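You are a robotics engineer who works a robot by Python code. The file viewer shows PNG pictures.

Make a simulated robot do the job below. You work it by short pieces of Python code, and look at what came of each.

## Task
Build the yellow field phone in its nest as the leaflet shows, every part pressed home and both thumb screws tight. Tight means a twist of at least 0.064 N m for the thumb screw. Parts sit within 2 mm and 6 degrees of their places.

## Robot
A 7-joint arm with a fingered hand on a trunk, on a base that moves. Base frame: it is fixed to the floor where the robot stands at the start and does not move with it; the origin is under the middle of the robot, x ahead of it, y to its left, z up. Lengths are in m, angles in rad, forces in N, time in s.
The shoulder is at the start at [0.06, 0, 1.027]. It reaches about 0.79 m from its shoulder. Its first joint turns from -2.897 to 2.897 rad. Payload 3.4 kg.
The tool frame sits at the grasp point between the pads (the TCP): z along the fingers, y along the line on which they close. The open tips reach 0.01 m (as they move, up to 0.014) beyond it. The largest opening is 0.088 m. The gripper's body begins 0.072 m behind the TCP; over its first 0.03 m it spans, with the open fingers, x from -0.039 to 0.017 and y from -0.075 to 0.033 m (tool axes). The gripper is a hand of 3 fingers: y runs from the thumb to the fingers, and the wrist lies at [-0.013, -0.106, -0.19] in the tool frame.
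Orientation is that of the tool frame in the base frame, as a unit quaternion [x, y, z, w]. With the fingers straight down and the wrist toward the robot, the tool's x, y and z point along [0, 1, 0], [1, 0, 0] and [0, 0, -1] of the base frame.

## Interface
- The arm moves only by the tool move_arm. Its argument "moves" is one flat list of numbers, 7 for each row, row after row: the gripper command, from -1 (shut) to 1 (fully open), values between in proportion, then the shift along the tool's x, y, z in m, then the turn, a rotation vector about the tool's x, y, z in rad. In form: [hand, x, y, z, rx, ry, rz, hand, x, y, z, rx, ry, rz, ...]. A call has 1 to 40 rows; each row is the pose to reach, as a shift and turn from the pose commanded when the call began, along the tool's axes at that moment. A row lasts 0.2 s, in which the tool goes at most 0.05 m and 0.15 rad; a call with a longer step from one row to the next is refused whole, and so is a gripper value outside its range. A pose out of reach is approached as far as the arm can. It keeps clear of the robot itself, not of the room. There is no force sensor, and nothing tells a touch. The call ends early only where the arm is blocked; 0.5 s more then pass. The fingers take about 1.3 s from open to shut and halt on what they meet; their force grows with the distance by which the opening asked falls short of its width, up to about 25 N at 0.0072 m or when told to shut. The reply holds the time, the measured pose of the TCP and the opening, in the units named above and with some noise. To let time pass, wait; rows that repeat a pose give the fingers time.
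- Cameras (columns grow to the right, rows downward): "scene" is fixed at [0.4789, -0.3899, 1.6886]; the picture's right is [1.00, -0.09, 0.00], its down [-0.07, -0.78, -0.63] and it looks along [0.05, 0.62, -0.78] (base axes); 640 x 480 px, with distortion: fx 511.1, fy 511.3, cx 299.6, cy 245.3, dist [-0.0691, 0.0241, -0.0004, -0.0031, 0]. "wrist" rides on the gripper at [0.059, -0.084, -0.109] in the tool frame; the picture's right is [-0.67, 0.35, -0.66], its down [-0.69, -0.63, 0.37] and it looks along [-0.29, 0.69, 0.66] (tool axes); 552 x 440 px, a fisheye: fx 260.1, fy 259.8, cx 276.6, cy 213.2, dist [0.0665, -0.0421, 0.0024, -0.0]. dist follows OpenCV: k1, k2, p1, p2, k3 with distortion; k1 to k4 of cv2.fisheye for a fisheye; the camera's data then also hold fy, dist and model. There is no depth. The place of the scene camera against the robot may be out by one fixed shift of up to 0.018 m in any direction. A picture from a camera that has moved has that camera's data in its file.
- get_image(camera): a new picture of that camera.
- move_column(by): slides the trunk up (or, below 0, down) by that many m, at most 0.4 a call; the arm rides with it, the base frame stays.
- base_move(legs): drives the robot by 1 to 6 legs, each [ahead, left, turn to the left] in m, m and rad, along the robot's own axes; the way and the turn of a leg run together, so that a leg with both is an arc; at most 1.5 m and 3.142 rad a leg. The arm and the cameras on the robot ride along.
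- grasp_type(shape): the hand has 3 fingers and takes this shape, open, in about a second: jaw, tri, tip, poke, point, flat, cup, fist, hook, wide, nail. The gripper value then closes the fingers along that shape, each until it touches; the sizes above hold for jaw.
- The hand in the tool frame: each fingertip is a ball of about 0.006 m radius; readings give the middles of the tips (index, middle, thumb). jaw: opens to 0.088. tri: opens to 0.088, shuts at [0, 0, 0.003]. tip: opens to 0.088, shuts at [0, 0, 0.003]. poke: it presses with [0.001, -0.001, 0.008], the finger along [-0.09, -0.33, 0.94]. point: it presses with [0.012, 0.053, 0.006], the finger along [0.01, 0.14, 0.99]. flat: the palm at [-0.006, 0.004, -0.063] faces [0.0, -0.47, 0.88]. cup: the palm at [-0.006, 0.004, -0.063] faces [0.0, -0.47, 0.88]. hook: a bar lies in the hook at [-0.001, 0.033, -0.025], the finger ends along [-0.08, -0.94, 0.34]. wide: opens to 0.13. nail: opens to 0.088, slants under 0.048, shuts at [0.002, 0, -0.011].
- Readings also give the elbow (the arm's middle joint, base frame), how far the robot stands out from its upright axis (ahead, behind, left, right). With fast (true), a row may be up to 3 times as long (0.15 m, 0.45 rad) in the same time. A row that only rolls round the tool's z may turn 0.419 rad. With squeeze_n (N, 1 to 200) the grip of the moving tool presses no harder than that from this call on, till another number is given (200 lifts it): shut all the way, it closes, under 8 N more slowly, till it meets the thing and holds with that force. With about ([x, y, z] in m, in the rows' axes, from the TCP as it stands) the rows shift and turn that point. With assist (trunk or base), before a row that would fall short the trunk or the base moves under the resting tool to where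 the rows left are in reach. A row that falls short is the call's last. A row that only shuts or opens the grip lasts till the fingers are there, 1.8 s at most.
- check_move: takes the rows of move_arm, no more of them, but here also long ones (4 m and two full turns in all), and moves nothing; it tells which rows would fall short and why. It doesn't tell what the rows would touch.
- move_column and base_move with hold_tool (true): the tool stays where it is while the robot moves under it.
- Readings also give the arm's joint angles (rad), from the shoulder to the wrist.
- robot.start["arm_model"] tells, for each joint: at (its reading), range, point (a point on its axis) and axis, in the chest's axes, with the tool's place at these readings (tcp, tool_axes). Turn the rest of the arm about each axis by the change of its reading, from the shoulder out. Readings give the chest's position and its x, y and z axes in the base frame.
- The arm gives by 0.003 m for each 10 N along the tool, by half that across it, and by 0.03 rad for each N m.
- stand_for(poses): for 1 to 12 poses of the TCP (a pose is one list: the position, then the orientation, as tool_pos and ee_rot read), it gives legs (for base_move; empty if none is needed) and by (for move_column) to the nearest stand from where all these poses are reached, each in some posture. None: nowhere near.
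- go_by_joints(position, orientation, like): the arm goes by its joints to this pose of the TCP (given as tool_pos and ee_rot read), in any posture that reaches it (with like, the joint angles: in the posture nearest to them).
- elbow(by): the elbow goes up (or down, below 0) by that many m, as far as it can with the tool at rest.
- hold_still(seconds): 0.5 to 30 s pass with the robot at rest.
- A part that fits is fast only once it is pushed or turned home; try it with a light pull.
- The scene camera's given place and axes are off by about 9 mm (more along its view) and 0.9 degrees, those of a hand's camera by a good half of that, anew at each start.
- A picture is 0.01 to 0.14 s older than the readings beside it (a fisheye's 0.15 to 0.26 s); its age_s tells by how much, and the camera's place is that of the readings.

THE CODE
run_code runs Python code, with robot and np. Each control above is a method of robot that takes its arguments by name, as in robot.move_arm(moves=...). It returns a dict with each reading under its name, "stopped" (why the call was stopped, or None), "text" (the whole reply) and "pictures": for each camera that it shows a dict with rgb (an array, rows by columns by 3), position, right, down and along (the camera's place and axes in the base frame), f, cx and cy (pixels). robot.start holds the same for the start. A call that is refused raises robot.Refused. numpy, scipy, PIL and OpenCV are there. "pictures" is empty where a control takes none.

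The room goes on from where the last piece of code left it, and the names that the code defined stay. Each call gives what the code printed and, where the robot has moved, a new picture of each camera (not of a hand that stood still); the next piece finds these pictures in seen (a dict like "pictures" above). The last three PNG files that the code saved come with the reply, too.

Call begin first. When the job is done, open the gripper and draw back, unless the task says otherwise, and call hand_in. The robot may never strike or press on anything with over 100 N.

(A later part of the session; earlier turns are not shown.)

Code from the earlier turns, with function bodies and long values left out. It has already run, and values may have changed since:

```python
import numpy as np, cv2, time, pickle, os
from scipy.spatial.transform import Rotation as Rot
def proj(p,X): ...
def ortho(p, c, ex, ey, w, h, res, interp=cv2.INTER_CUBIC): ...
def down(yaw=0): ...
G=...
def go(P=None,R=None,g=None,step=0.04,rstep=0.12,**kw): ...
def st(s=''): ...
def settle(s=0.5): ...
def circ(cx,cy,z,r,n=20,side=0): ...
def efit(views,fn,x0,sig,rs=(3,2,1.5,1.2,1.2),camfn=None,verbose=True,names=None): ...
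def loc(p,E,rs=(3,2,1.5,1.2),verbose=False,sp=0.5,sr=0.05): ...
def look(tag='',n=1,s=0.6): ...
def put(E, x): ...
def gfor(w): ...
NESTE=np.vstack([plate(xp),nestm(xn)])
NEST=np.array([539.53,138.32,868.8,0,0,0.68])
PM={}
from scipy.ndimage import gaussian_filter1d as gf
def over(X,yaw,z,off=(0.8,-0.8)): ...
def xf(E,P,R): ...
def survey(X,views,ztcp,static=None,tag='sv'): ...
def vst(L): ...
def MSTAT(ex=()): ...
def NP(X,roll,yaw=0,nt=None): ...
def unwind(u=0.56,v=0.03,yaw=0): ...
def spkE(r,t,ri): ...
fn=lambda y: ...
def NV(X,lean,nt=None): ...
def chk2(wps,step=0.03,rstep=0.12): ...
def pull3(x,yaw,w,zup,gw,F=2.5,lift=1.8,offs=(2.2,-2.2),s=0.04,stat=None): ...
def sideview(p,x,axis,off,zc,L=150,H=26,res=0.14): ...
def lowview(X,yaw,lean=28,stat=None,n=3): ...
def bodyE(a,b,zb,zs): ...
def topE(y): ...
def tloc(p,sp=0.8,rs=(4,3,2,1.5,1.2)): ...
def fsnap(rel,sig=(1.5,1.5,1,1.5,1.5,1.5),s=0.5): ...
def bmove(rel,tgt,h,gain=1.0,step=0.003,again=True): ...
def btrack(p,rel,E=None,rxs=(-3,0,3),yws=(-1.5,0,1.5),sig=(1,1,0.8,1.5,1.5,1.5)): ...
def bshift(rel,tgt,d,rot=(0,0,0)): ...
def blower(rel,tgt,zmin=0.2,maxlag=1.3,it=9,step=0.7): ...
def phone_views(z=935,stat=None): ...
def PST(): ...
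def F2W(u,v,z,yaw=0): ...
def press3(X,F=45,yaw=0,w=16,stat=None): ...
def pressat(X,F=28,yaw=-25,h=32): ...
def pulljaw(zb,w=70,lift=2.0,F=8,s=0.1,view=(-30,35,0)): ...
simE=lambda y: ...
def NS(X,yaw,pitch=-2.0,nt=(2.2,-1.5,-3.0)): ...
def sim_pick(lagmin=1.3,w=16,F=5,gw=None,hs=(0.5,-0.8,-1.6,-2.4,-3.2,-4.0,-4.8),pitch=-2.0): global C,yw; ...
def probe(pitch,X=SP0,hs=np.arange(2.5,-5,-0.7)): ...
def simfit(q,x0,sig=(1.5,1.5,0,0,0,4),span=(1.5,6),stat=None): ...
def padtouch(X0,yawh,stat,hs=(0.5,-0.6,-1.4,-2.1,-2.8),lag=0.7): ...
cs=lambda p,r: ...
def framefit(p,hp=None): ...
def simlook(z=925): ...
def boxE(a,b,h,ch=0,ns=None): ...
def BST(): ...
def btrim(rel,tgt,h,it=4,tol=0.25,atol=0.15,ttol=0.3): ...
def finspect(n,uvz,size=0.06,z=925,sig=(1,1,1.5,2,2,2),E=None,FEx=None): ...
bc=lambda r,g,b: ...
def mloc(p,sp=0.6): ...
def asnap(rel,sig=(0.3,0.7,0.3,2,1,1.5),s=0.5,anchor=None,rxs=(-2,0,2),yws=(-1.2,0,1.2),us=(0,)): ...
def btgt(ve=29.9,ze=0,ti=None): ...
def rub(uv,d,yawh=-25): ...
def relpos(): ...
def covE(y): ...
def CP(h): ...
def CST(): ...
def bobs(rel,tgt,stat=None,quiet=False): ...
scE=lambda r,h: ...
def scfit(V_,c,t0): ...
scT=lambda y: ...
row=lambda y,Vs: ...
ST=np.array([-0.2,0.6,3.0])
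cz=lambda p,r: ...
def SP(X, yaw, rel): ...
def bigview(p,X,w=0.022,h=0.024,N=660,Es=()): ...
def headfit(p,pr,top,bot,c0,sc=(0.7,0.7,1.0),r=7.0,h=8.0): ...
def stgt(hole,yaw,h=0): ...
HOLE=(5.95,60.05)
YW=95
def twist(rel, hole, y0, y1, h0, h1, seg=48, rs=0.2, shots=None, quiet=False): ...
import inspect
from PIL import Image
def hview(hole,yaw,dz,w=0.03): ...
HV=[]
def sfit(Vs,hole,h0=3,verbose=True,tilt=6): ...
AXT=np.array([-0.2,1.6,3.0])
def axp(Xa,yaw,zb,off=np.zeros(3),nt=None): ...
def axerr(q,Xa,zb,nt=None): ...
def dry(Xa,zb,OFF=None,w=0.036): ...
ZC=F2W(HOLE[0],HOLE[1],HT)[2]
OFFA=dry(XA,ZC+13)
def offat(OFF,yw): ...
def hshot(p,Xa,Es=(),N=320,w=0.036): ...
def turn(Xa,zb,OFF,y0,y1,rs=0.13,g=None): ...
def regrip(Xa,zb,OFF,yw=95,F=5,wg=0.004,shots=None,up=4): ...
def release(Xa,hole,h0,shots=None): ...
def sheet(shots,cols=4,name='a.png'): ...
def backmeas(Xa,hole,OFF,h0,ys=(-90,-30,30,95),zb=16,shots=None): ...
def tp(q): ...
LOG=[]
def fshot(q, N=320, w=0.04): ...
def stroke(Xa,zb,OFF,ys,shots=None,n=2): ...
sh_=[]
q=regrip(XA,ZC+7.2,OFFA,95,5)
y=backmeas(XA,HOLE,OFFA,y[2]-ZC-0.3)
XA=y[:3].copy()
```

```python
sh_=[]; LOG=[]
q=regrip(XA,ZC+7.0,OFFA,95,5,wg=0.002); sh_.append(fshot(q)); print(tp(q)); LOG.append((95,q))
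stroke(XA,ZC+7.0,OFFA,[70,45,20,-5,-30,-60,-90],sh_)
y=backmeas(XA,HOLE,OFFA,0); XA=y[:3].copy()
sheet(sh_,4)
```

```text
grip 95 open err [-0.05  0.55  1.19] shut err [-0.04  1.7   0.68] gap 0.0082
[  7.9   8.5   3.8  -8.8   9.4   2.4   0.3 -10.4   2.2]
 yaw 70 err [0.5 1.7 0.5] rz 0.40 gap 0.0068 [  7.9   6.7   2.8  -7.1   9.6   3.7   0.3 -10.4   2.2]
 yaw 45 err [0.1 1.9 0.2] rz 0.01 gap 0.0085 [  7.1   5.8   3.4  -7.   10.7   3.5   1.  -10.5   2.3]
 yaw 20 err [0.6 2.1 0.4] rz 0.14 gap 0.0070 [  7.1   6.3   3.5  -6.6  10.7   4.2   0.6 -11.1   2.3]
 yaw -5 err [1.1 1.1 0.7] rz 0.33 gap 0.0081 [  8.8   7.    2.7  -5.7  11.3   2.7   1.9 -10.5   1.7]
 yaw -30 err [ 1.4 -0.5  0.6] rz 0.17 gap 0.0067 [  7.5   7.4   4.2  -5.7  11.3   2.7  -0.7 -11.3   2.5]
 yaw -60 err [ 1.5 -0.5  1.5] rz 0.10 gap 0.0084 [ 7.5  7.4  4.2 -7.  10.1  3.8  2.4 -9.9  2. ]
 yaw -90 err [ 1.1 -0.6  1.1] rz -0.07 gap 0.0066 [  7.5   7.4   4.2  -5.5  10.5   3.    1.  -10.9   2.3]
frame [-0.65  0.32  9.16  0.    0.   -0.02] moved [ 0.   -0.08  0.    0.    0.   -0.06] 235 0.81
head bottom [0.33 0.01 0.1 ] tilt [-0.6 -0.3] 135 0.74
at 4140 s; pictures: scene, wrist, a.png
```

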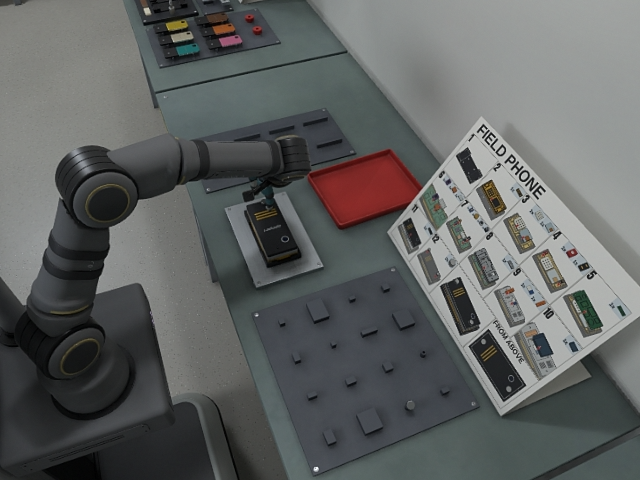

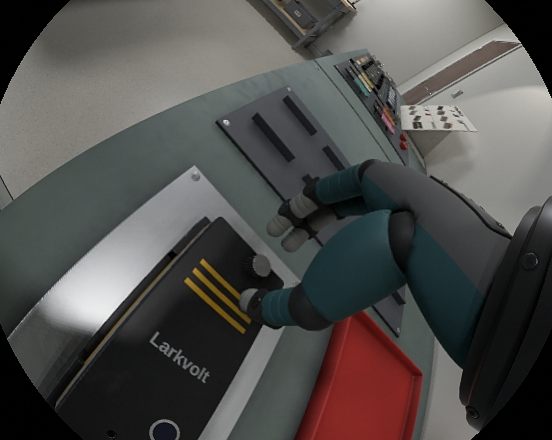

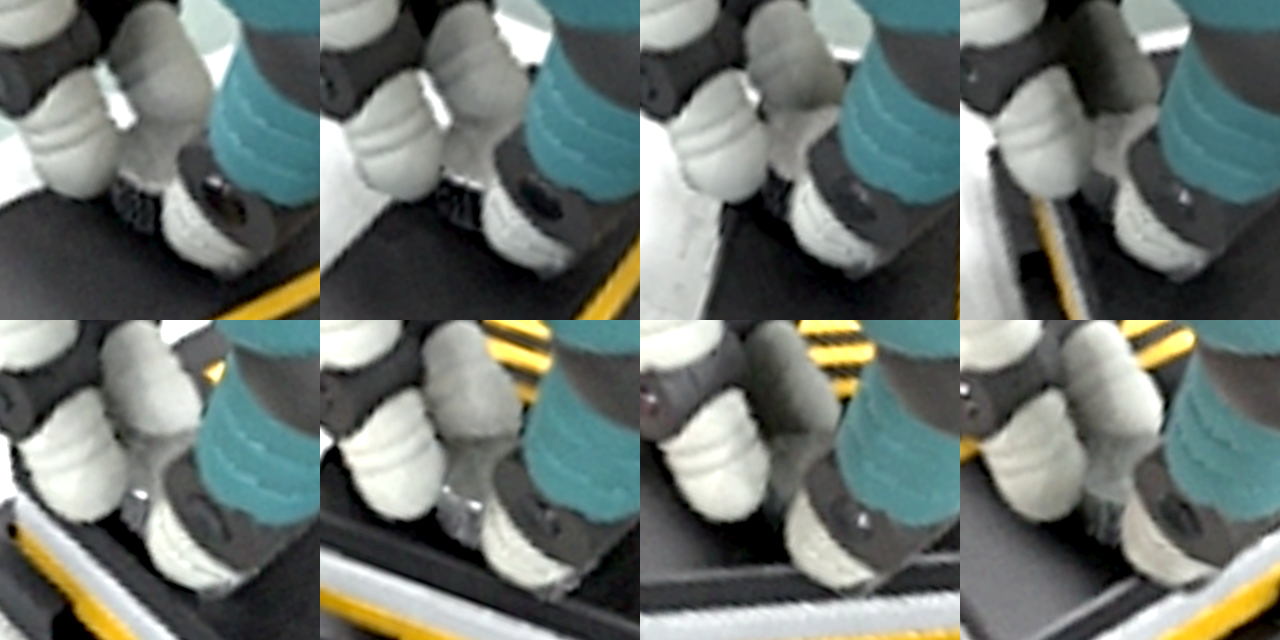

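```python
def headtop(Vs,y,res=0.06,W=18):
    out=[]
    for v in Vs:
        a=ortho(v,(y[:3]+[0,0,8])/1000,np.array([1.,0,0]),np.array([0,-1.,0]),W/1000,W/1000,res/1000).astype(np.float32).mean(2)
        out.append(a)
    return out
def nrm(a,msk=None,k=2.5):
    v=a if msk is None else a[msk]; return np.clip(128+(a-np.median(v))/v.std()/k*127,0,255).astype(np.uint8)
def manyviews(Xa,OFF,ys,zb=12,n=4):
    Vs=[]; go(g=gfor(0.04)); go(*axp(Xa,G.yw,ZC+zb,offat(OFF,G.yw)),step=0.006)
    for yw in ys:
        if abs(yw-G.yw)>1: turn(Xa,ZC+zb,OFF,G.yw,yw,0.14)
        settle(0.5); Vs.append(loc(look(n=n),PST()))
    return Vs
MV0=manyviews(XA,OFFA,(95,70,45,20,-5,-30,-60,-90))
y=sfit(MV0,HOLE,0)
T_=headtop(MV0,y); yy,xx=np.mgrid[:T_[0].shape[0],:T_[0].shape[1]]; rr=np.hypot(xx-xx.mean(),yy-yy.mean())*0.06; mk=rr<5.5
tl=[nrm(t,mk) for t in T_]; tl.append(nrm(np.mean([(t-t[mk].mean())/t[mk].mean() for t in T_],0),mk))
sheet(tl,5)
```

```text
head bottom [0.15 0.07 0.13] tilt [0.  0.7] 279 0.77
at 4160 s; pictures: scene, wrist, a.png
```

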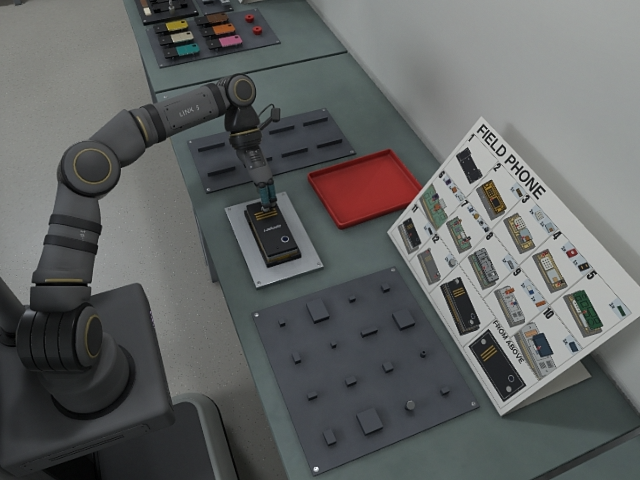

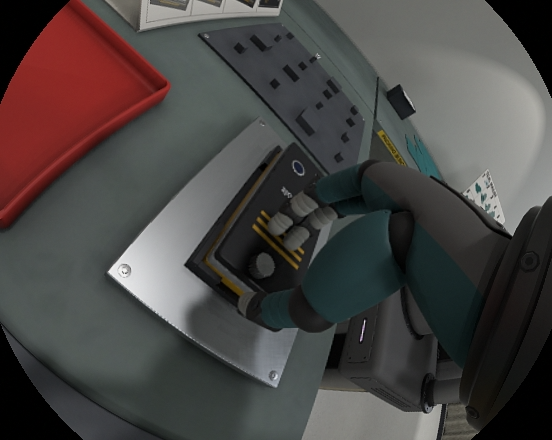

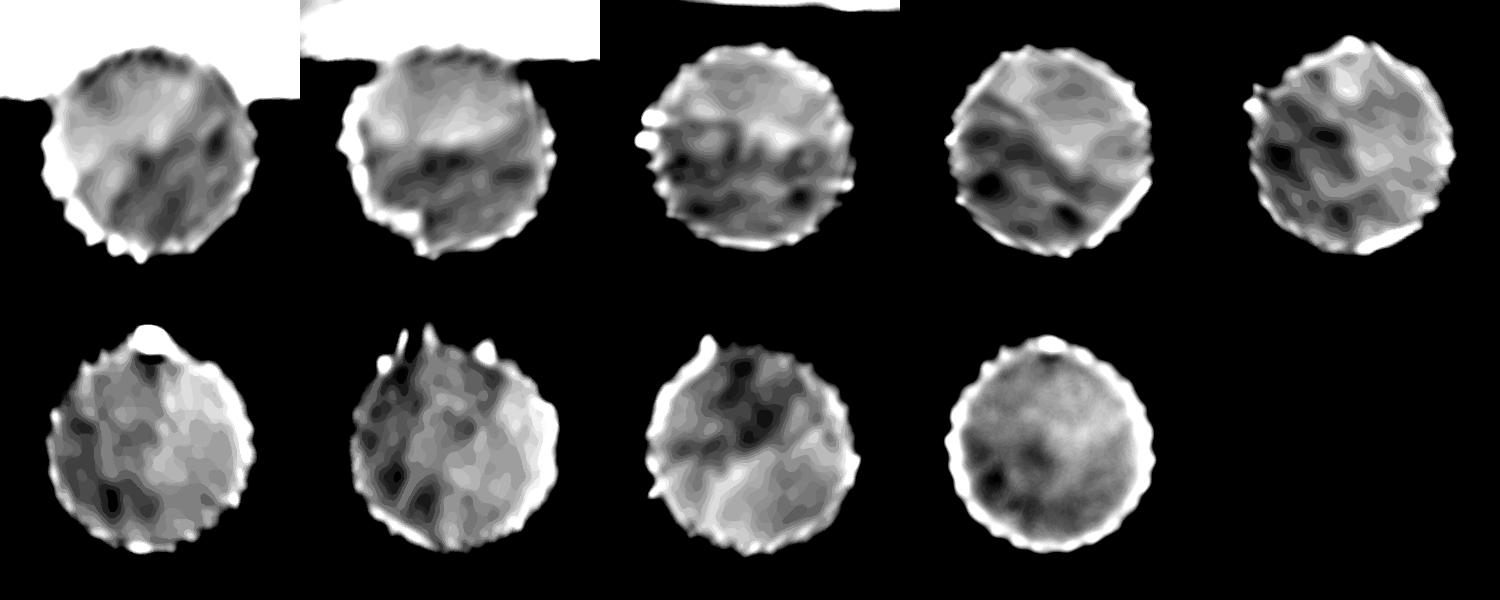

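```python
def topavg(Vs,y):
    T_=headtop(Vs,y); out=[]
    for t in T_:
        t=t/t[mk].mean(); A=np.c_[np.ones(mk.sum()),xx[mk],yy[mk]]; c=np.linalg.lstsq(A,t[mk],rcond=None)[0]; out.append(t-(c[0]+c[1]*xx+c[2]*yy))
    return np.mean(out,0)
TA0=topavg(MV0,y); XA=y[:3].copy()
turn(XA,ZC+12,OFFA,G.yw,-70)
go(*axp(XA,-70,ZC+9,offat(OFFA,-70)),gfor(0.018),step=0.004); sh_=[]
for zb in (8.2,7.4,6.6,5.8,5.0,4.2):
    go(*axp(XA,-70,ZC+zb,offat(OFFA,-70)),step=0.002); settle(0.5); q=loc(look(n=2),PST()); e=axerr(q,XA,ZC+zb)
    print(zb,e.round(2),'true zb %.2f'%(zb+e[2]),'meas lag %.2f'%((q['P']-G.Pc)[2]*1000),tp(q)); sh_.append(fshot(q))
    if e[2]>2.0: break
go(*axp(XA,-70,ZC+9,offat(OFFA,-70)),step=0.002); sheet(sh_,3)
```

```text
8.2 [ 0.33 -0.07  0.61] true zb 8.81 meas lag 0.18 [  7.5  15.2   3.3  -7.1  15.5   2.9   0.  -15.9   2.2]
7.4 [ 0.35 -0.06  1.43] true zb 8.83 meas lag 0.98 [  7.5  15.2   3.3  -7.1  15.5   2.9   0.  -15.9   2.2]
6.6 [-0.33 -0.14  0.89] true zb 7.49 meas lag 0.78 [  7.5  15.2   3.3  -7.1  15.5   2.9   0.  -15.9   2.2]
5.8 [ 0.01 -0.56  1.76] true zb 7.56 meas lag 1.58 [  7.   14.8   3.3  -7.1  15.5   2.9   0.  -15.9   2.2]
5.0 [0.25 0.25 2.26] true zb 7.26 meas lag 2.08 [  8.5  14.6   3.2  -7.1  15.5   2.9   0.  -15.9   2.2]
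at 4171 s; pictures: scene, wrist, a.png
```

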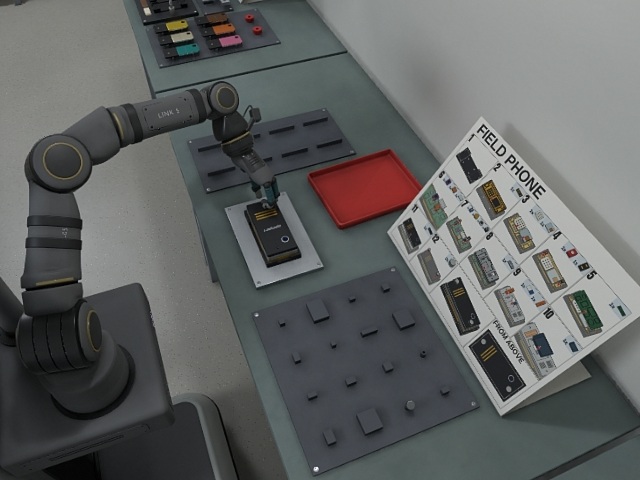

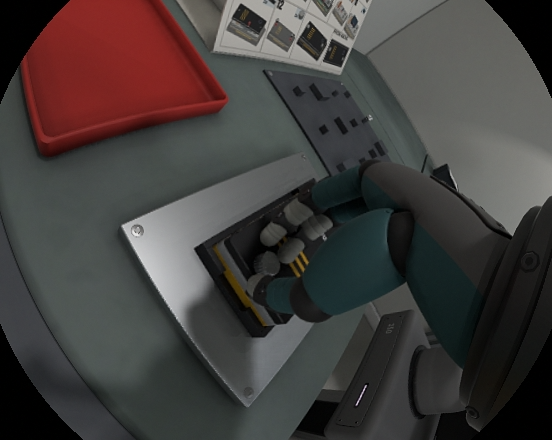

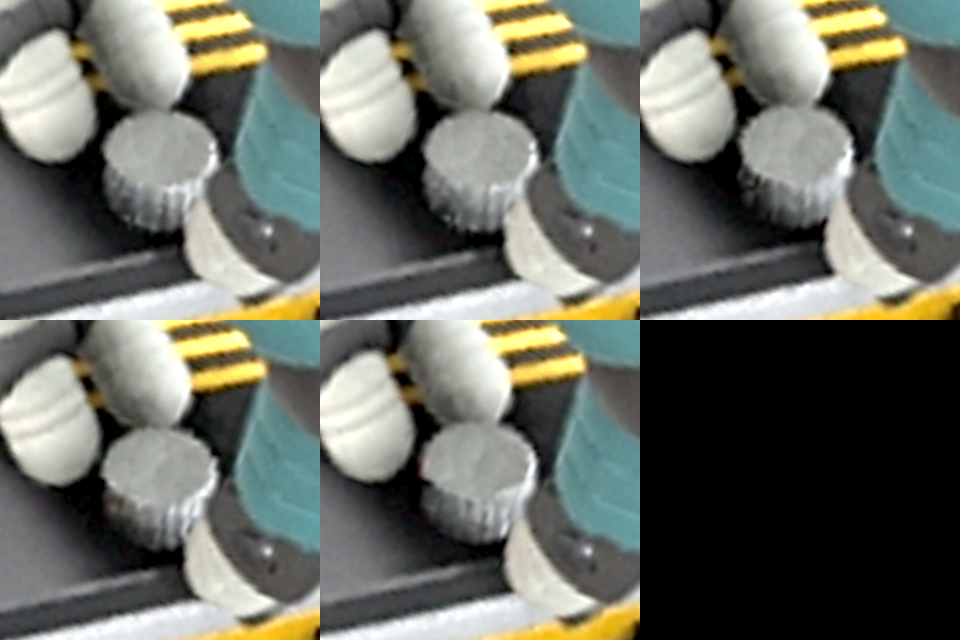

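```python
sh_=[]; LOG=[]
q=regrip(XA,ZC+6.8,OFFA,-10,10,wg=0.0); sh_.append(fshot(q)); print(tp(q)); LOG.append((-10,q))
stroke(XA,ZC+6.8,OFFA,[-20,-30,-40,-50,-60,-75,-90],sh_)
sheet(sh_,4)
```

```text
grip -10 open err [ 0.11 -1.12  0.45] shut err [ 1.02 -1.22  0.76] gap 0.0060
[  8.    8.    4.6  -8.3   8.    2.8  -1.1 -10.2   2. ]
 yaw -20 err [ 0.8 -1.2  0.8] rz 0.00 gap 0.0058 [  7.4   7.4   4.5  -6.9   9.6   2.7  -1.9 -10.1   1.8]
 yaw -30 err [ 0.8 -0.8  0.8] rz 0.08 gap 0.0058 [  7.4   7.4   4.5  -6.4   9.1   4.1   1.  -10.4   2.1]
 yaw -40 err [ 0.4 -0.8  0.9] rz 0.22 gap 0.0057 [  7.4   7.4   4.5  -7.5   9.    3.9   1.  -10.4   2.1]
 yaw -50 err [ 0.9 -0.1  1.2] rz 0.35 gap 0.0051 [ 8.3  7.5  3.9 -7.7 10.4  3.6  2.3 -9.6  1.8]
 yaw -60 err [ 0.5 -0.   1. ] rz 0.20 gap 0.0052 [ 8.1  6.2  2.6 -7.9 10.1  3.9 -0.3 -9.   2.2]
 yaw -75 err [1.6 0.3 1.2] rz 0.40 gap 0.0069 [ 7.5  6.3  2.7 -7.4 10.1  3.2  1.  -9.3  1. ]
 yaw -90 err [ 1.9 -0.   1.4] rz 0.51 gap 0.0074 [ 8.   4.4  3.2 -7.  11.4  2.9  0.8 -9.2  1.3]
at 4193 s; pictures: scene, wrist, a.png
```

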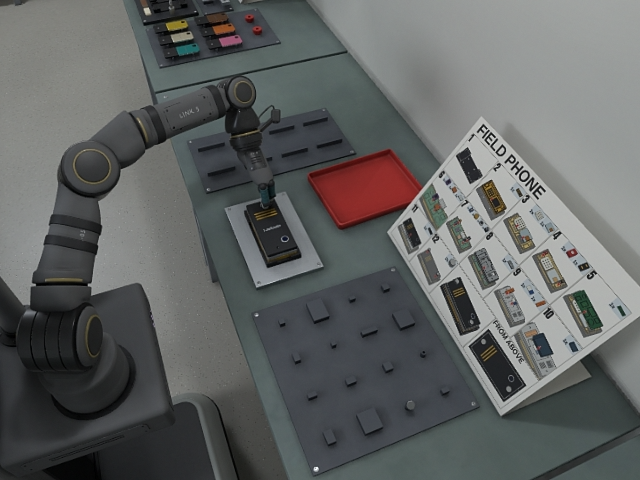

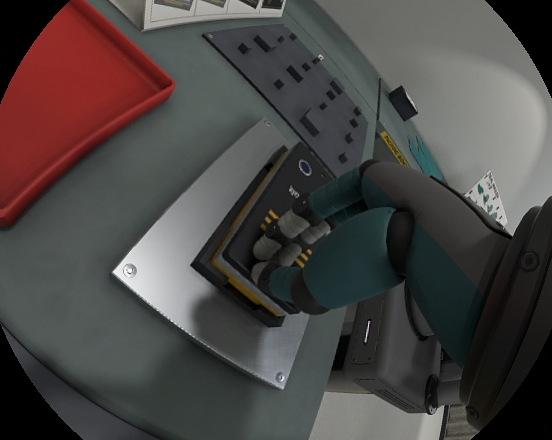

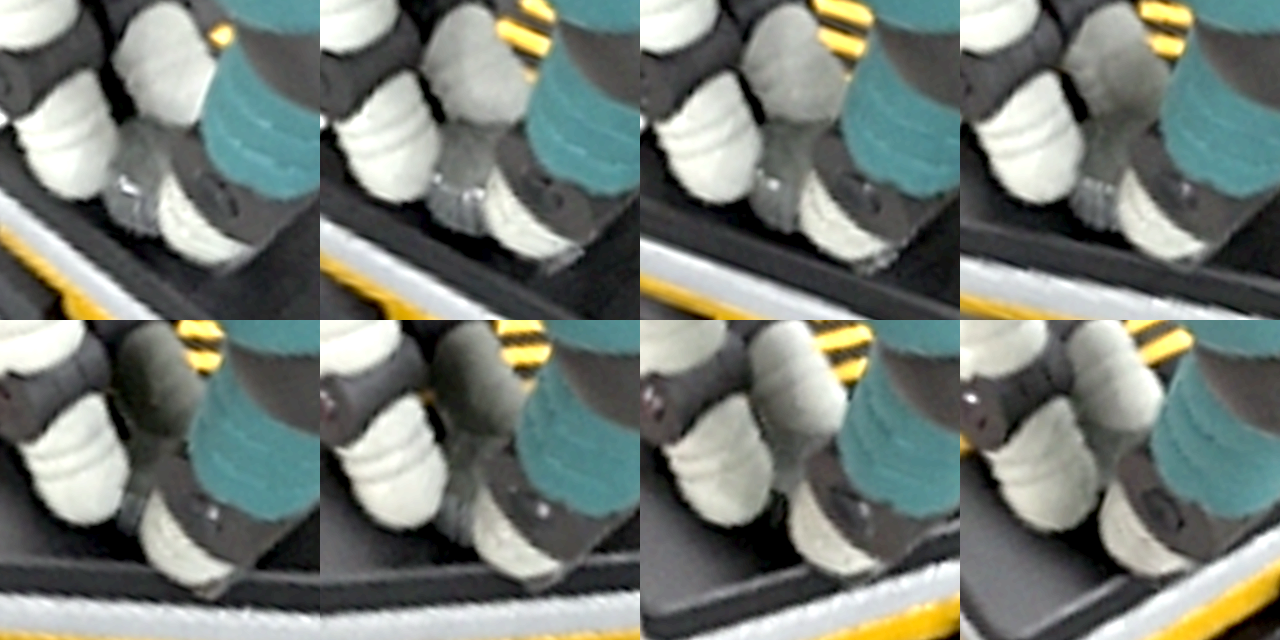

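```python
def rotmatch(A,B,rmax=5.6,show=False):
    m_=rr<rmax; c=((A.shape[1]-1)/2,(A.shape[0]-1)/2); hp=lambda a:cv2.GaussianBlur(a*m_,(0,0),5)/np.maximum(cv2.GaussianBlur(m_*1.,(0,0),5),1e-3)-cv2.GaussianBlur(a*m_,(0,0),28)/np.maximum(cv2.GaussianBlur(m_*1.,(0,0),28),1e-3)
    a,b=hp(A),hp(B); an=np.arange(-180,180,1.); sc=[]
    for t in an:
        ar=cv2.warpAffine(a,cv2.getRotationMatrix2D(c,t,1),a.shape[::-1]); sc.append(np.corrcoef(ar[m_],b[m_])[0,1])
    sc=np.array(sc); pk_=[i for i in range(360) if sc[i]>sc[i-1] and sc[i]>=sc[(i+1)%360]]; pk_.sort(key=lambda i:-sc[i])
    print('rot (ccw+):',[(an[i],round(sc[i],2)) for i in pk_[:4]])
    if show: sheet([nrm(a*m_,m_),nrm(b*m_,m_)],2,'b.png')
    return an[pk_[0]]
def topmeas(Xa,hole,OFF,ys=(-90,-60,-30,-5,20,45,70,95)):
    Vs=manyviews(Xa,OFF,ys); Vs=[loc(v,NESTE) for v in Vs]
    x=efit(Vs,lambda x:put(G.FE,x),G.XF,[0.6,0.6,0,0,0,0.5],verbose=False); print('frame',(x-NEST).round(2),'moved',(x-G.XF).round(2)); G.XF=x
    Vs=[loc(v,PST()) for v in Vs]; y=sfit(Vs,hole,0,tilt=0.3); G.Vs=Vs
    return y,topavg(Vs,y)
y,TA1=topmeas(XA,HOLE,OFFA); MV1=G.Vs; XA=y[:3].copy()
rotmatch(TA0,TA1,show=True)
```

```text
frame [-0.68  0.35  9.16  0.    0.   -0.  ] moved [-0.03  0.03  0.    0.    0.    0.02]
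head bottom [ 0.25 -0.01  0.09] tilt [-0.   0.2] 280 0.72
rot (ccw+): [(np.float64(-4.0), np.float64(0.86)), (np.float64(86.0), np.float64(0.3)), (np.float64(158.0), np.float64(0.12)), (np.float64(-157.0), np.float64(0.09))]
at 4215 s; pictures: scene, wrist, b.png
```

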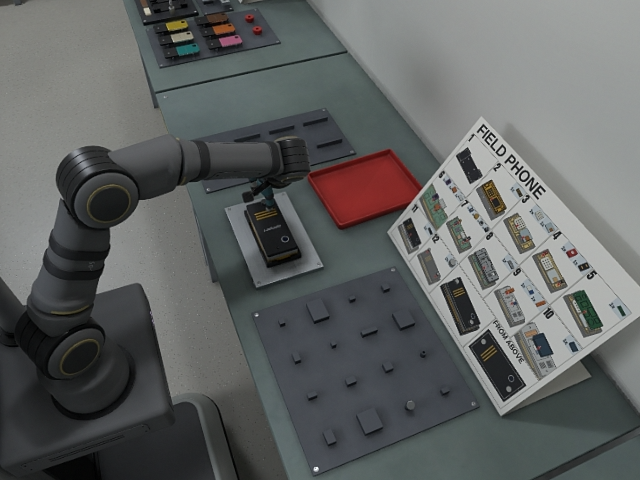

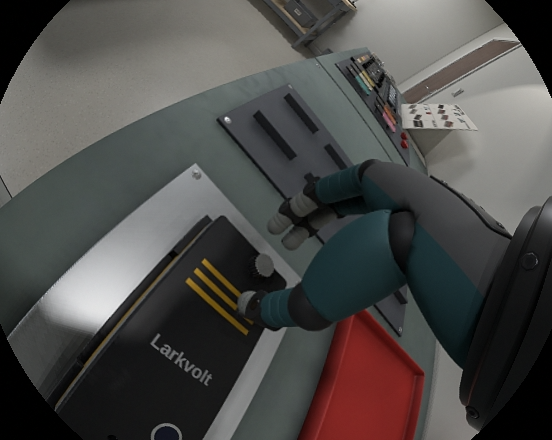

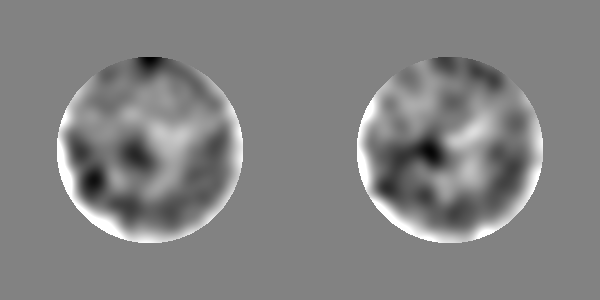

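```python
yH=np.array([545.0878,198.7129,896.9915,0,0]); TH=topavg(HV,yH)
for rm in (4.6,5.0):
    rotmatch(TA0,TA1,rm); rotmatch(TH,TA0,rm)
m_=rr<5.2
def hp2(a,s=4): return cv2.GaussianBlur(a*m_,(0,0),s)/np.maximum(cv2.GaussianBlur(m_*1.,(0,0),s),1e-3)*m_
sheet([nrm(hp2(t),m_) for t in (TH,TA0,TA1)],3,'b.png')
# side knurl unwrapped
def unwrap(v,y,z0=1.5,z1=7.0,r=7.0):
    c=y[:3]; d=v['position']*1000-c; a0=np.arctan2(d[1],d[0]); an=np.radians(np.arange(0,360,0.5)); zs=np.linspace(z0,z1,12)
    X=np.stack([c[0]+r*np.cos(an)[None]+0*zs[:,None],c[1]+r*np.sin(an)[None]+0*zs[:,None],c[2]+zs[:,None]+0*an[None]],-1)/1000
    uv_=proj(v,X.reshape(-1,3)).reshape(12,-1,2).astype(np.float32); im=v['rgb'].astype(np.float32).mean(2)
    s=cv2.remap(im,uv_[...,0],uv_[...,1],cv2.INTER_CUBIC).mean(0); w=np.clip((np.cos(an-a0)-0.6)/0.3,0,1)
    s=np.log(np.maximum(s,3)); s=s-gf(s,16,mode='wrap'); return s*w,w
import matplotlib; matplotlib.use('Agg')
```

```text
rot (ccw+): [(np.float64(0.0), np.float64(0.64)), (np.float64(89.0), np.float64(-0.01))]
rot (ccw+): [(np.float64(-3.0), np.float64(0.3)), (np.float64(23.0), np.float64(0.18)), (np.float64(68.0), np.float64(0.11)), (np.float64(-52.0), np.float64(-0.08))]
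rot (ccw+): [(np.float64(-1.0), np.float64(0.68)), (np.float64(89.0), np.float64(0.0)), (np.float64(166.0), np.float64(-0.42))]
rot (ccw+): [(np.float64(-1.0), np.float64(0.33)), (np.float64(26.0), np.float64(0.23)), (np.float64(67.0), np.float64(0.13)), (np.float64(-83.0), np.float64(-0.02))]
Traceback (most recent call last):
  File "code276", line 14, in <module>
    import matplotlib; matplotlib.use('Agg')
    ^^^^^^^^^^^^^^^^^
ModuleNotFoundError: No module named 'matplotlib'
at 4215 s; pictures: b.png
```

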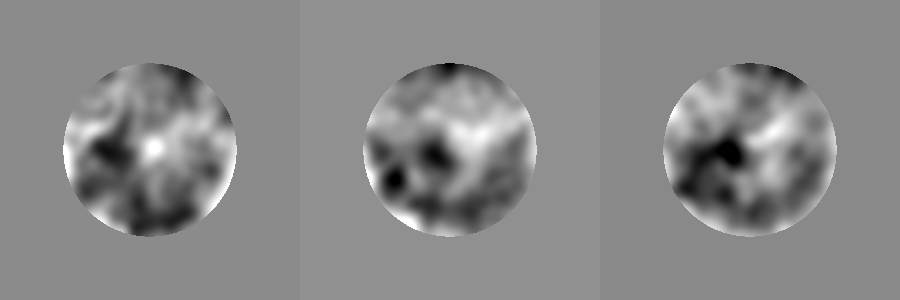

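```python
from scipy.ndimage import gaussian_filter1d as g1
def unwrap(v,y,z0=2.0,z1=7.0,r=6.9):
    c=y[:3]; d=v['position']*1000-c; a0=np.arctan2(d[1],d[0]); an=np.radians(np.arange(0,360,0.5)); zs=np.linspace(z0,z1,12)
    X=np.stack([c[0]+r*np.cos(an)[None]+0*zs[:,None],c[1]+r*np.sin(an)[None]+0*zs[:,None],c[2]+zs[:,None]+0*an[None]],-1)/1000
    uv_=proj(v,X.reshape(-1,3)).reshape(12,-1,2).astype(np.float32); im=v['rgb'].astype(np.float32).mean(2)
    s=cv2.remap(im,np.ascontiguousarray(uv_[...,0]),np.ascontiguousarray(uv_[...,1]),cv2.INTER_CUBIC).mean(0); w=np.clip((np.cos(an-a0)-0.6)/0.3,0,1)
    s=np.log(np.maximum(s,3)); s=s-g1(s,16,mode='wrap'); return s*w
y0_=sfit(MV0,HOLE,0,tilt=0.3)
U0=np.array([unwrap(v,y0_) for v in MV0]); U1=np.array([unwrap(v,y) for v in MV1])[::-1]
F0=np.fft.rfft(U0,axis=1); F1=np.fft.rfft(U1,axis=1)
print(np.c_[np.arange(14,44),np.abs(F0.sum(0))[14:44].round(1),np.abs(F1.sum(0))[14:44].round(1)].T)
im=np.vstack([np.repeat(U0,14,0),np.zeros((6,720)),np.repeat(U1,14,0)]); Image.fromarray(cv2.resize(np.clip(128+im*500,0,255).astype(np.uint8),None,fx=2,fy=2)).save('a.png')
```

```text
head bottom [0.26 0.03 0.12] tilt [-0.   0.2] 279 0.78
[[14.  15.  16.  17.  18.  19.  20.  21.  22.  23.  24.  25.  26.  27.  28.  29.  30.  31.  32.  33.  34.  35.  36.  37.  38.  39.  40.  41.  42.  43. ]
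 [14.1 16.9  7.7 10.4  7.2  1.8 16.5 17.2 34.  72.6 70.9 34.2  9.3  6.9  9.8  9.8  7.7  5.9  5.1  2.7  1.1  6.4  2.1  5.9  8.3  4.6  1.3  1.9  0.9  3.2]
 [ 4.3  7.3  4.8  5.   5.6  1.6 15.2 13.7 41.6 75.6 71.9 23.1  5.6  5.9  7.3  1.2  4.3  4.8  5.1  6.5  2.8  2.5  2.9  7.   7.6  3.1  1.9  1.9  1.8  1.8]]
at 4215 s; pictures: a.png
```

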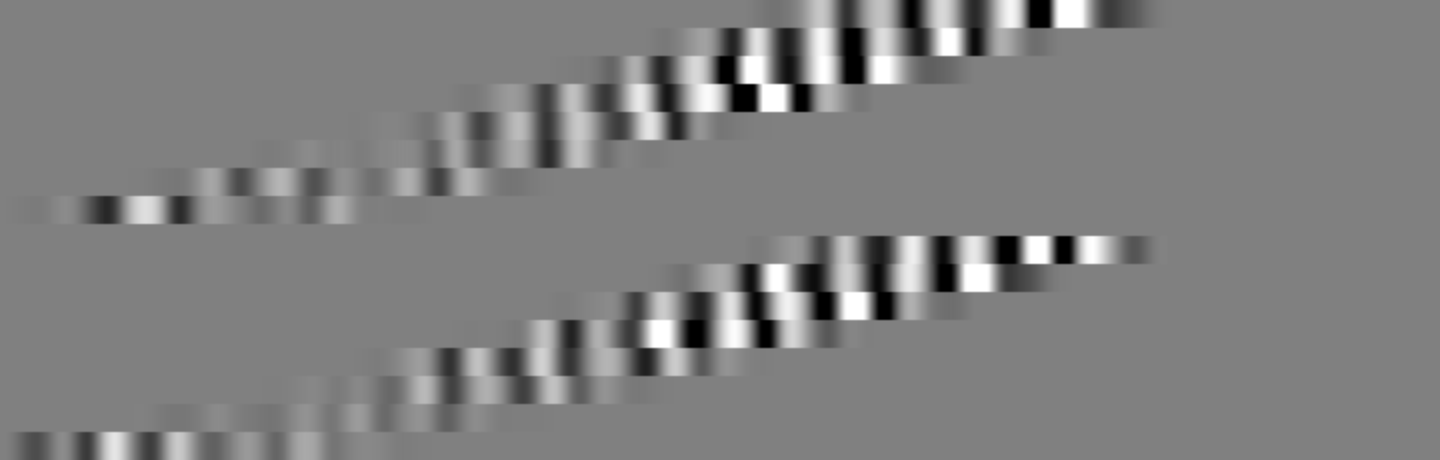

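```python
def kphase(Va,ya,Vb,yb):
    Ua=np.array([unwrap(v,ya) for v in Va]); Ub=np.array([unwrap(v,yb) for v in Vb]); e=np.exp(-1j*24*np.radians(np.arange(0,360,0.5)))
    c=(Ub@e)*np.conj(Ua@e); d=-np.degrees(np.angle(c))/24; t=-np.degrees(np.angle(c.sum()))/24
    print('knurl turn (ccw+, mod 15): %.1f'%t,d.round(1)); return t
kphase(MV0[::-1],y0_,MV1,y); y1_=y.copy()
sh_=[]; LOG=[]
q=regrip(XA,ZC+6.4,OFFA,-25,15,wg=0.0); sh_.append(fshot(q)); print(tp(q))
stroke(XA,ZC+6.4,OFFA,[-35,-45,-55,-65,-75],sh_)
sheet(sh_,3)
y,TA2=topmeas(XA,HOLE,OFFA); MV2=G.Vs; XA=y[:3].copy(); y2_=y.copy()
kphase(MV1,y1_,MV2,y2_); rotmatch(TA1,TA2,4.8,show=True)
```

```text
knurl turn (ccw+, mod 15): 6.7 [-7.1  3.8 -7.4  5.9  5.  -7.   6.3  6.9]
grip -25 open err [-0.01 -0.02  0.99] shut err [ 0.01 -0.25  0.81] gap 0.0077
[ 8.   9.7  3.6 -7.4 10.9  2.4  1.4 -8.7  2. ]
 yaw -35 err [-0.3 -0.   0.9] rz 0.34 gap 0.0061 [ 7.4 10.   3.1 -7.1 10.4  2.4 -0.6 -8.6  1.8]
 yaw -45 err [0.  0.1 1. ] rz 0.23 gap 0.0064 [ 6.6  7.8  3.1 -8.7 11.7  2.2 -0.9 -8.7  2.1]
 yaw -55 err [0.6 0.5 0.7] rz 0.12 gap 0.0070 [ 6.6  7.8  3.1 -8.3  9.9  2.8  0.  -7.9  1.9]
 yaw -65 err [0.8 0.3 0.8] rz 0.16 gap 0.0068 [ 8.5  6.9  2.3 -8.6 10.5  3.3 -1.  -7.9  2.4]
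 yaw -75 err [1.  0.3 0.9] rz 0.51 gap 0.0065 [ 8.3  7.6  2.1 -6.7 12.   3.1  0.5 -8.   1.2]
frame [-0.68 -0.15  9.16  0.    0.   -0.05] moved [-0.   -0.5   0.    0.    0.   -0.04]
head bottom [ 0.18 -0.01  0.12] tilt [-0.   0.2] 281 0.74
knurl turn (ccw+, mod 15): 6.3 [ 5.2  5.5  5.6 -6.8  6.6  5.9  6.7  6. ]
rot (ccw+): [(np.float64(-9.0), np.float64(0.6)), (np.float64(-176.0), np.float64(-0.55))]
at 4256 s; pictures: scene, wrist, a.png, b.png
```

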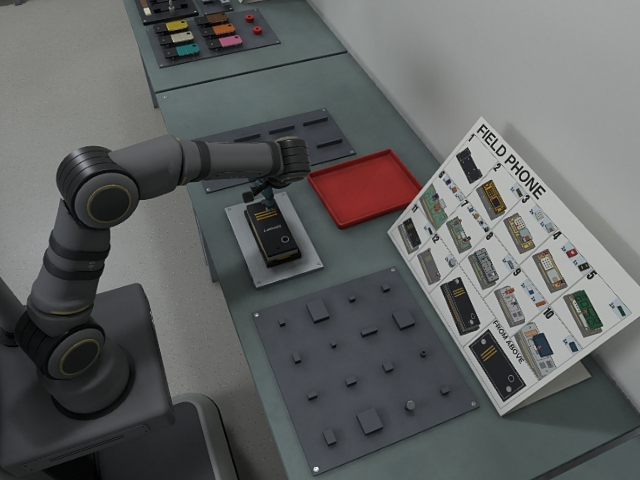

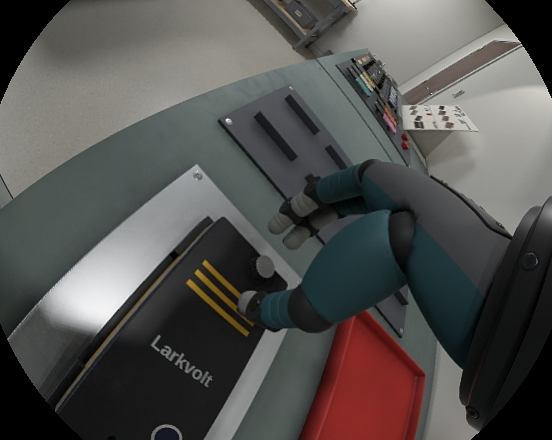

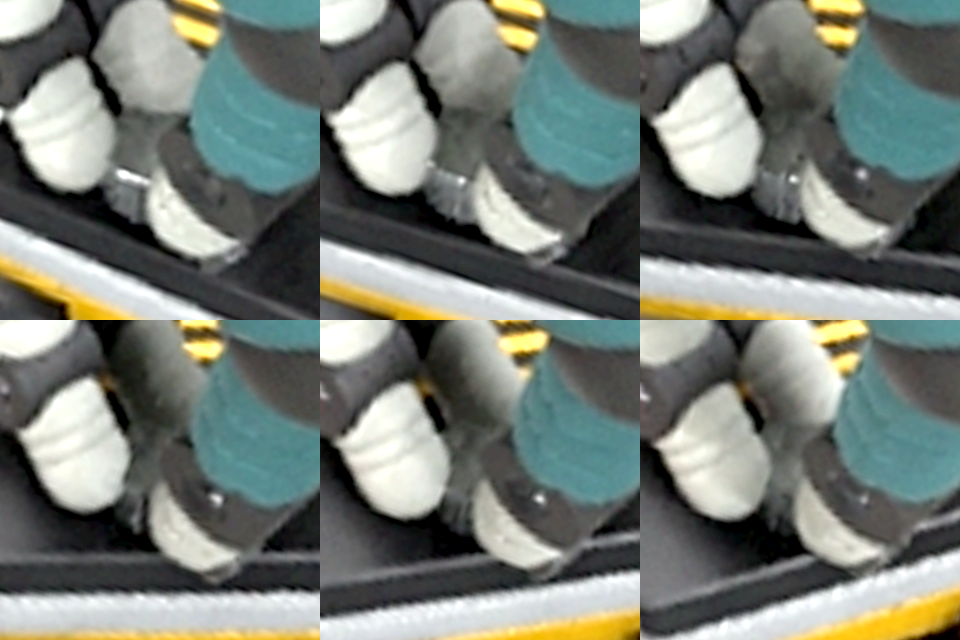

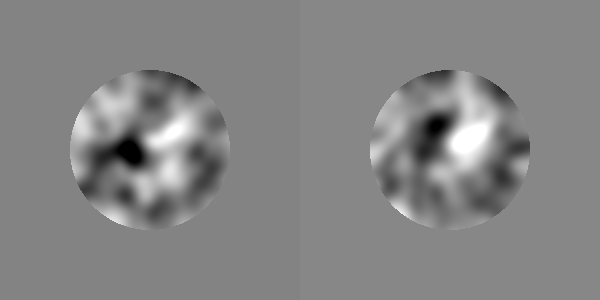

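```python
go(G.Pc+[0,0,0.06],g=gfor(0.04),step=0.02,squeeze_n=200)
print(PM['scr1'].keys(), PM['scr1']['x'], PM['scr0']['x'] if 'scr0' in PM else [k for k in PM], YW)
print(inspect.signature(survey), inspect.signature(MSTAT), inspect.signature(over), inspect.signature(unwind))
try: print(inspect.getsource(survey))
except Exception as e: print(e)
go(R=down(0),rstep=0.14); st()
print(chk2([(np.array([0.62,-0.05,0.98]),down(0),G.grip),(np.array([0.70,-0.207,0.95]),down(0),G.grip),(np.array([0.704,-0.207,0.868]),down(0),G.grip)],0.05))
```

```text
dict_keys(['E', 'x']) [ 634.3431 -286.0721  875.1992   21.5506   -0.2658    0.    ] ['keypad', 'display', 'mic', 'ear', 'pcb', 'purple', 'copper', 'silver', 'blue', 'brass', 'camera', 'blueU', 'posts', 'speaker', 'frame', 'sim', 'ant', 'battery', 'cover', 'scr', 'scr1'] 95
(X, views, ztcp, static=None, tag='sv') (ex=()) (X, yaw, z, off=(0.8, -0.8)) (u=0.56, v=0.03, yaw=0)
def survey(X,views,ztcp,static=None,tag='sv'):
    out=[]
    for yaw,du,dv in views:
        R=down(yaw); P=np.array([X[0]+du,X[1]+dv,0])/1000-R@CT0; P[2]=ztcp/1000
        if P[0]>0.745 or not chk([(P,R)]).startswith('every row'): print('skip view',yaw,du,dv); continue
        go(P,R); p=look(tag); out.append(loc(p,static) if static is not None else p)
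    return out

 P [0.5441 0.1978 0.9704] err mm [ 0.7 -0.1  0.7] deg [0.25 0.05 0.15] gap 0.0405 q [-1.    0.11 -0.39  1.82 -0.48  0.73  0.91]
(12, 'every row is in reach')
at 4260 s; pictures: scene, wrist
```

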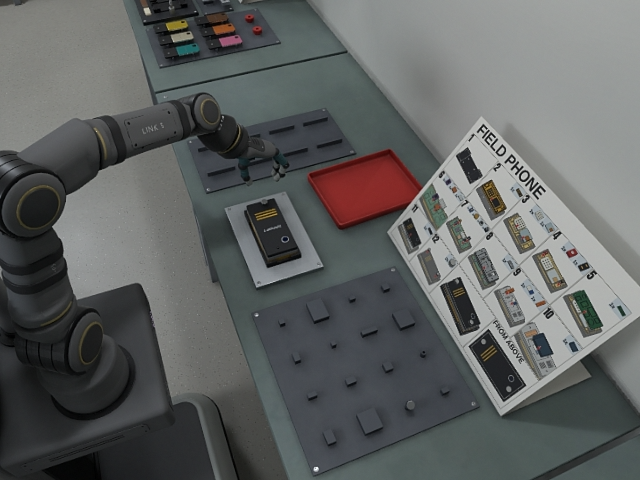

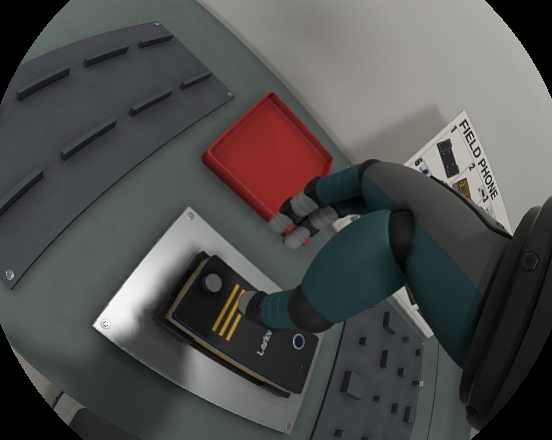

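```python
go([0.58,0.03,0.98],down(0)); go([0.64,-0.2,0.96],down(0)); st()
G.area='mat'; n='scr1'; m=PM['scr1']; print(len(MSTAT((n,'scr'))), len(MSTAT((n,))))
VB=[]
for yaw in (60,20,-20,-60):
    P,R=NP([634.3,-286,900],0,yaw,ST); r_=chk2([(P,R,G.grip)],0.05)
    if 'every' not in r_[1]: print(yaw,r_); continue
    go(P,R,rstep=0.14); settle(0.5); VB.append(loc(look(n=3),MSTAT((n,'scr')))); st()
yB=scfit(VB,[634.3,-284,875],([15,22],[0]))
EB_=put(xf(scE(yB[5],yB[6]),np.array([0,0,-yB[6]]),np.eye(3)),[*yB[:5],0])
sheet([bigview(p,np.array([634.3,-284,868])/1000,0.036,0.036,400,Es=[EB_])[0] for p in VB]+[bigview(p,np.array([704,-207,862])/1000,0.036,0.036,400)[0] for p in VB],len(VB))
```

```text
P [ 0.6437 -0.2003  0.9595] err mm [ 3.7 -0.3 -0.5] deg [ 0.32 -0.04  0.24] gap 0.0405 q [-0.1   0.44 -0.7   1.51  0.81  0.82 -0.9 ]
486 486
60 (9, 'would fall short: row 9 (row 9: the arm is stretched; short by 0.004 m and 0.052 rad; the last pose is in reach with the trunk moved by 0.05 m; with assist the robot looks for a place from which the rows are in reach)')
 P [ 0.6351 -0.2862  0.9028] err mm [ 1.5 -0.2 -0.2] deg [0.24 0.09 0.2 ] gap 0.0405 q [ 0.35  0.74 -0.51  1.21  1.03  1.12 -1.45]
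 P [ 0.6355 -0.2852  0.9023] err mm [ 1.7  0.4 -0.7] deg [0.26 0.   0.17] gap 0.0405 q [-0.03  0.62 -0.78  1.51  0.92  0.67 -0.77]
 P [ 0.6383 -0.2849  0.9031] err mm [4.2 0.5 0.1] deg [-0.21 -0.14  0.2 ] gap 0.0405 q [-0.4   0.92 -1.25  1.47  0.74  0.74  0.23]
[ 634.6  -285.97  875.27   20.45    0.71    6.82    7.54] 106 0.89
at 4271 s; pictures: scene, wrist, a.png
```

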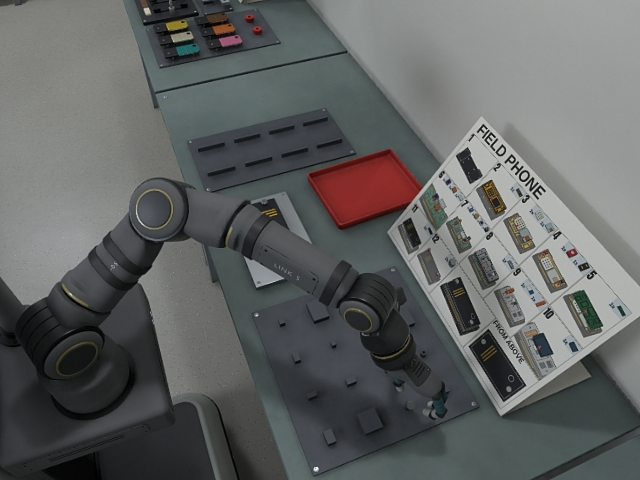

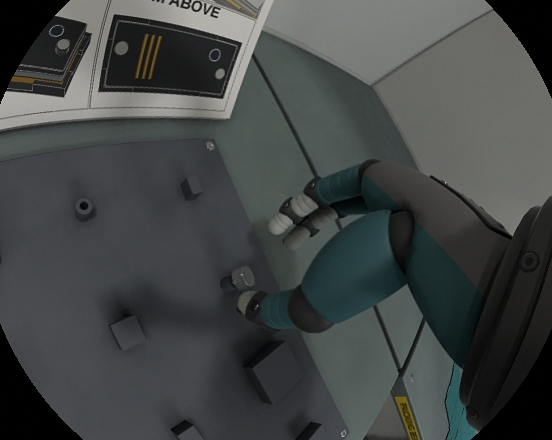

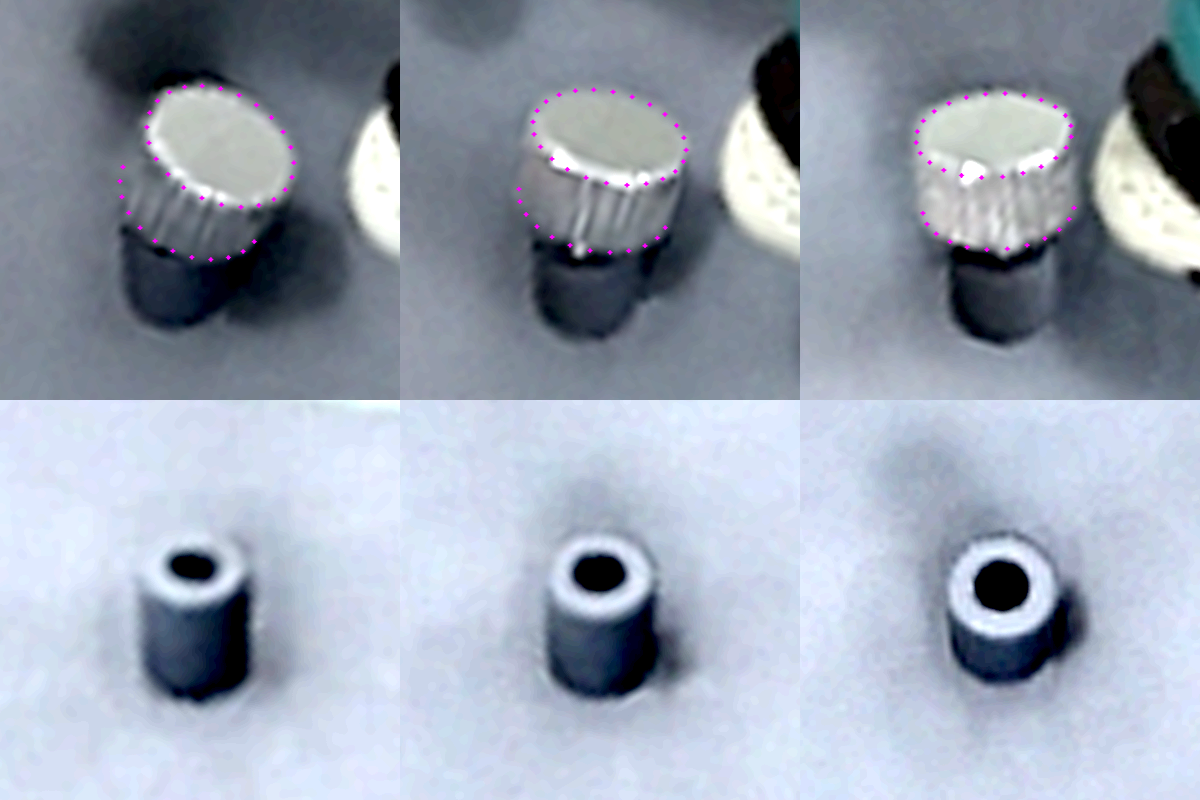

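```python
tubeE=lambda r:vst([circ(0,0,12,r,20),circ(0,0,12,2.5,12),circ(0,0,0,r,20,side=1)])
yt_=efit(VB,lambda y:put(tubeE(y[3]),[y[0],y[1],y[2],0,0,0]),[704,-207,854.35,5],[2,2,0.3,0.3],rs=(4,3,2,1.5,1.2),verbose=False); print(yt_,G.fit['n'],G.fit['inl'])
go(G.Pc+[0,0,0.06]); go([0.62,-0.1,0.98],down(0)); unwind(); st()
P,R=NP([yt_[0],yt_[1],864],0,0,AXT); print(chk2([(np.array([0.66,-0.15,0.96]),R,G.grip),(P+[0,0,0.03],R,G.grip),(P,R,G.grip)],0.05))
```

```text
[ 703.2644 -206.8885  854.2113    4.6152] 118 0.7372881355932204
joints P [0.5598 0.0319 1.1011] err mm [-0.2  1.9  1.1] deg [ 0.16 -0.02  0.15] gap 0.0405 q [-0.2  -0.13 -0.04  1.91 -0.15  0.72  0.24]
 P [0.5622 0.0288 0.9587] err mm [ 2.2 -1.2 -1.3] deg [-0.41 -0.02 -0.01] gap 0.0405 q [-0.09 -0.07  0.06  2.05 -0.19  0.53  0.29]
 P [0.5622 0.0288 0.9587] err mm [ 2.2 -1.2 -1.3] deg [-0.41 -0.02 -0.01] gap 0.0405 q [-0.09 -0.07  0.06  2.05 -0.19  0.53  0.29]
(8, 'every row is in reach')
at 4283 s; pictures: scene, wrist
```

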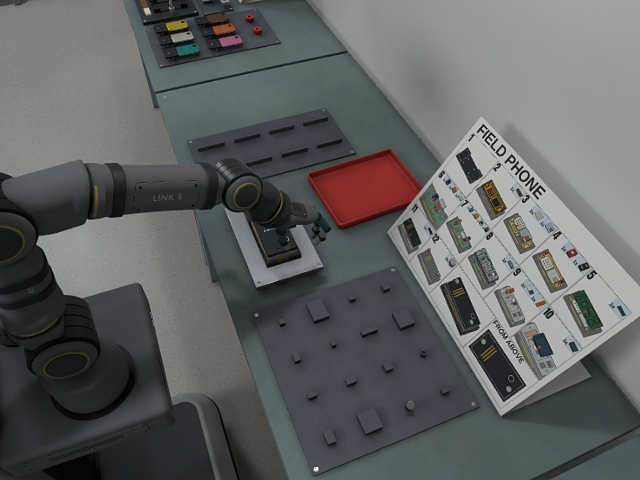

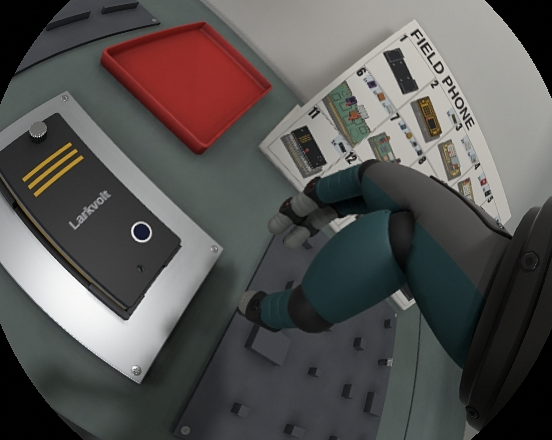

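```python
XT=yt_[:3].copy(); zbT=854.3+8.8
def approach(X,yaw,zs,stat,w=0.022,nt=None,roll=0,off=None):
    nt=AXT if nt is None else nt; off=np.zeros(3) if off is None else off
    for z in zs:
        P,R=NP([X[0],X[1],z],roll,yaw,nt); go(P-off/1000,R,gfor(w),step=0.01 if z!=zs[0] else 0.03); settle(0.5); q=loc(look(n=2),stat)
        e=q['TP']*1000+q['TR']@nt-np.r_[X[:2],z]; print(round(z,1),e.round(2)); off=off+0.8*e
    return off,q
go([0.66,-0.15,0.96],down(0))
STM=MSTAT(('scr1','scr'))
offT,q=approach(XT,0,[890,878,870,zbT+1.5,zbT],STM)
go(g=-1,squeeze_n=10); settle(1.0); q=loc(look(n=2),STM); print(q['gap'],tp(q),((q['P']-G.Pc)*1000).round(2))
Image.fromarray(fshot(q,500)).save('a.png')
```

```text
890 [-0.21 -1.71 -2.06]
878 [0.34 0.67 0.08]
870 [ 0.01 -0.14  0.67]
864.6 [0.55 0.02 0.01]
863.1 [0.53 0.16 0.18]
0.0007 [ 7.9  4.3  3.  -8.6  4.9  2.8  1.2 -8.3  2.1] [ 0.93 -2.07 -1.14]
at 4298 s; pictures: scene, wrist, a.png
```

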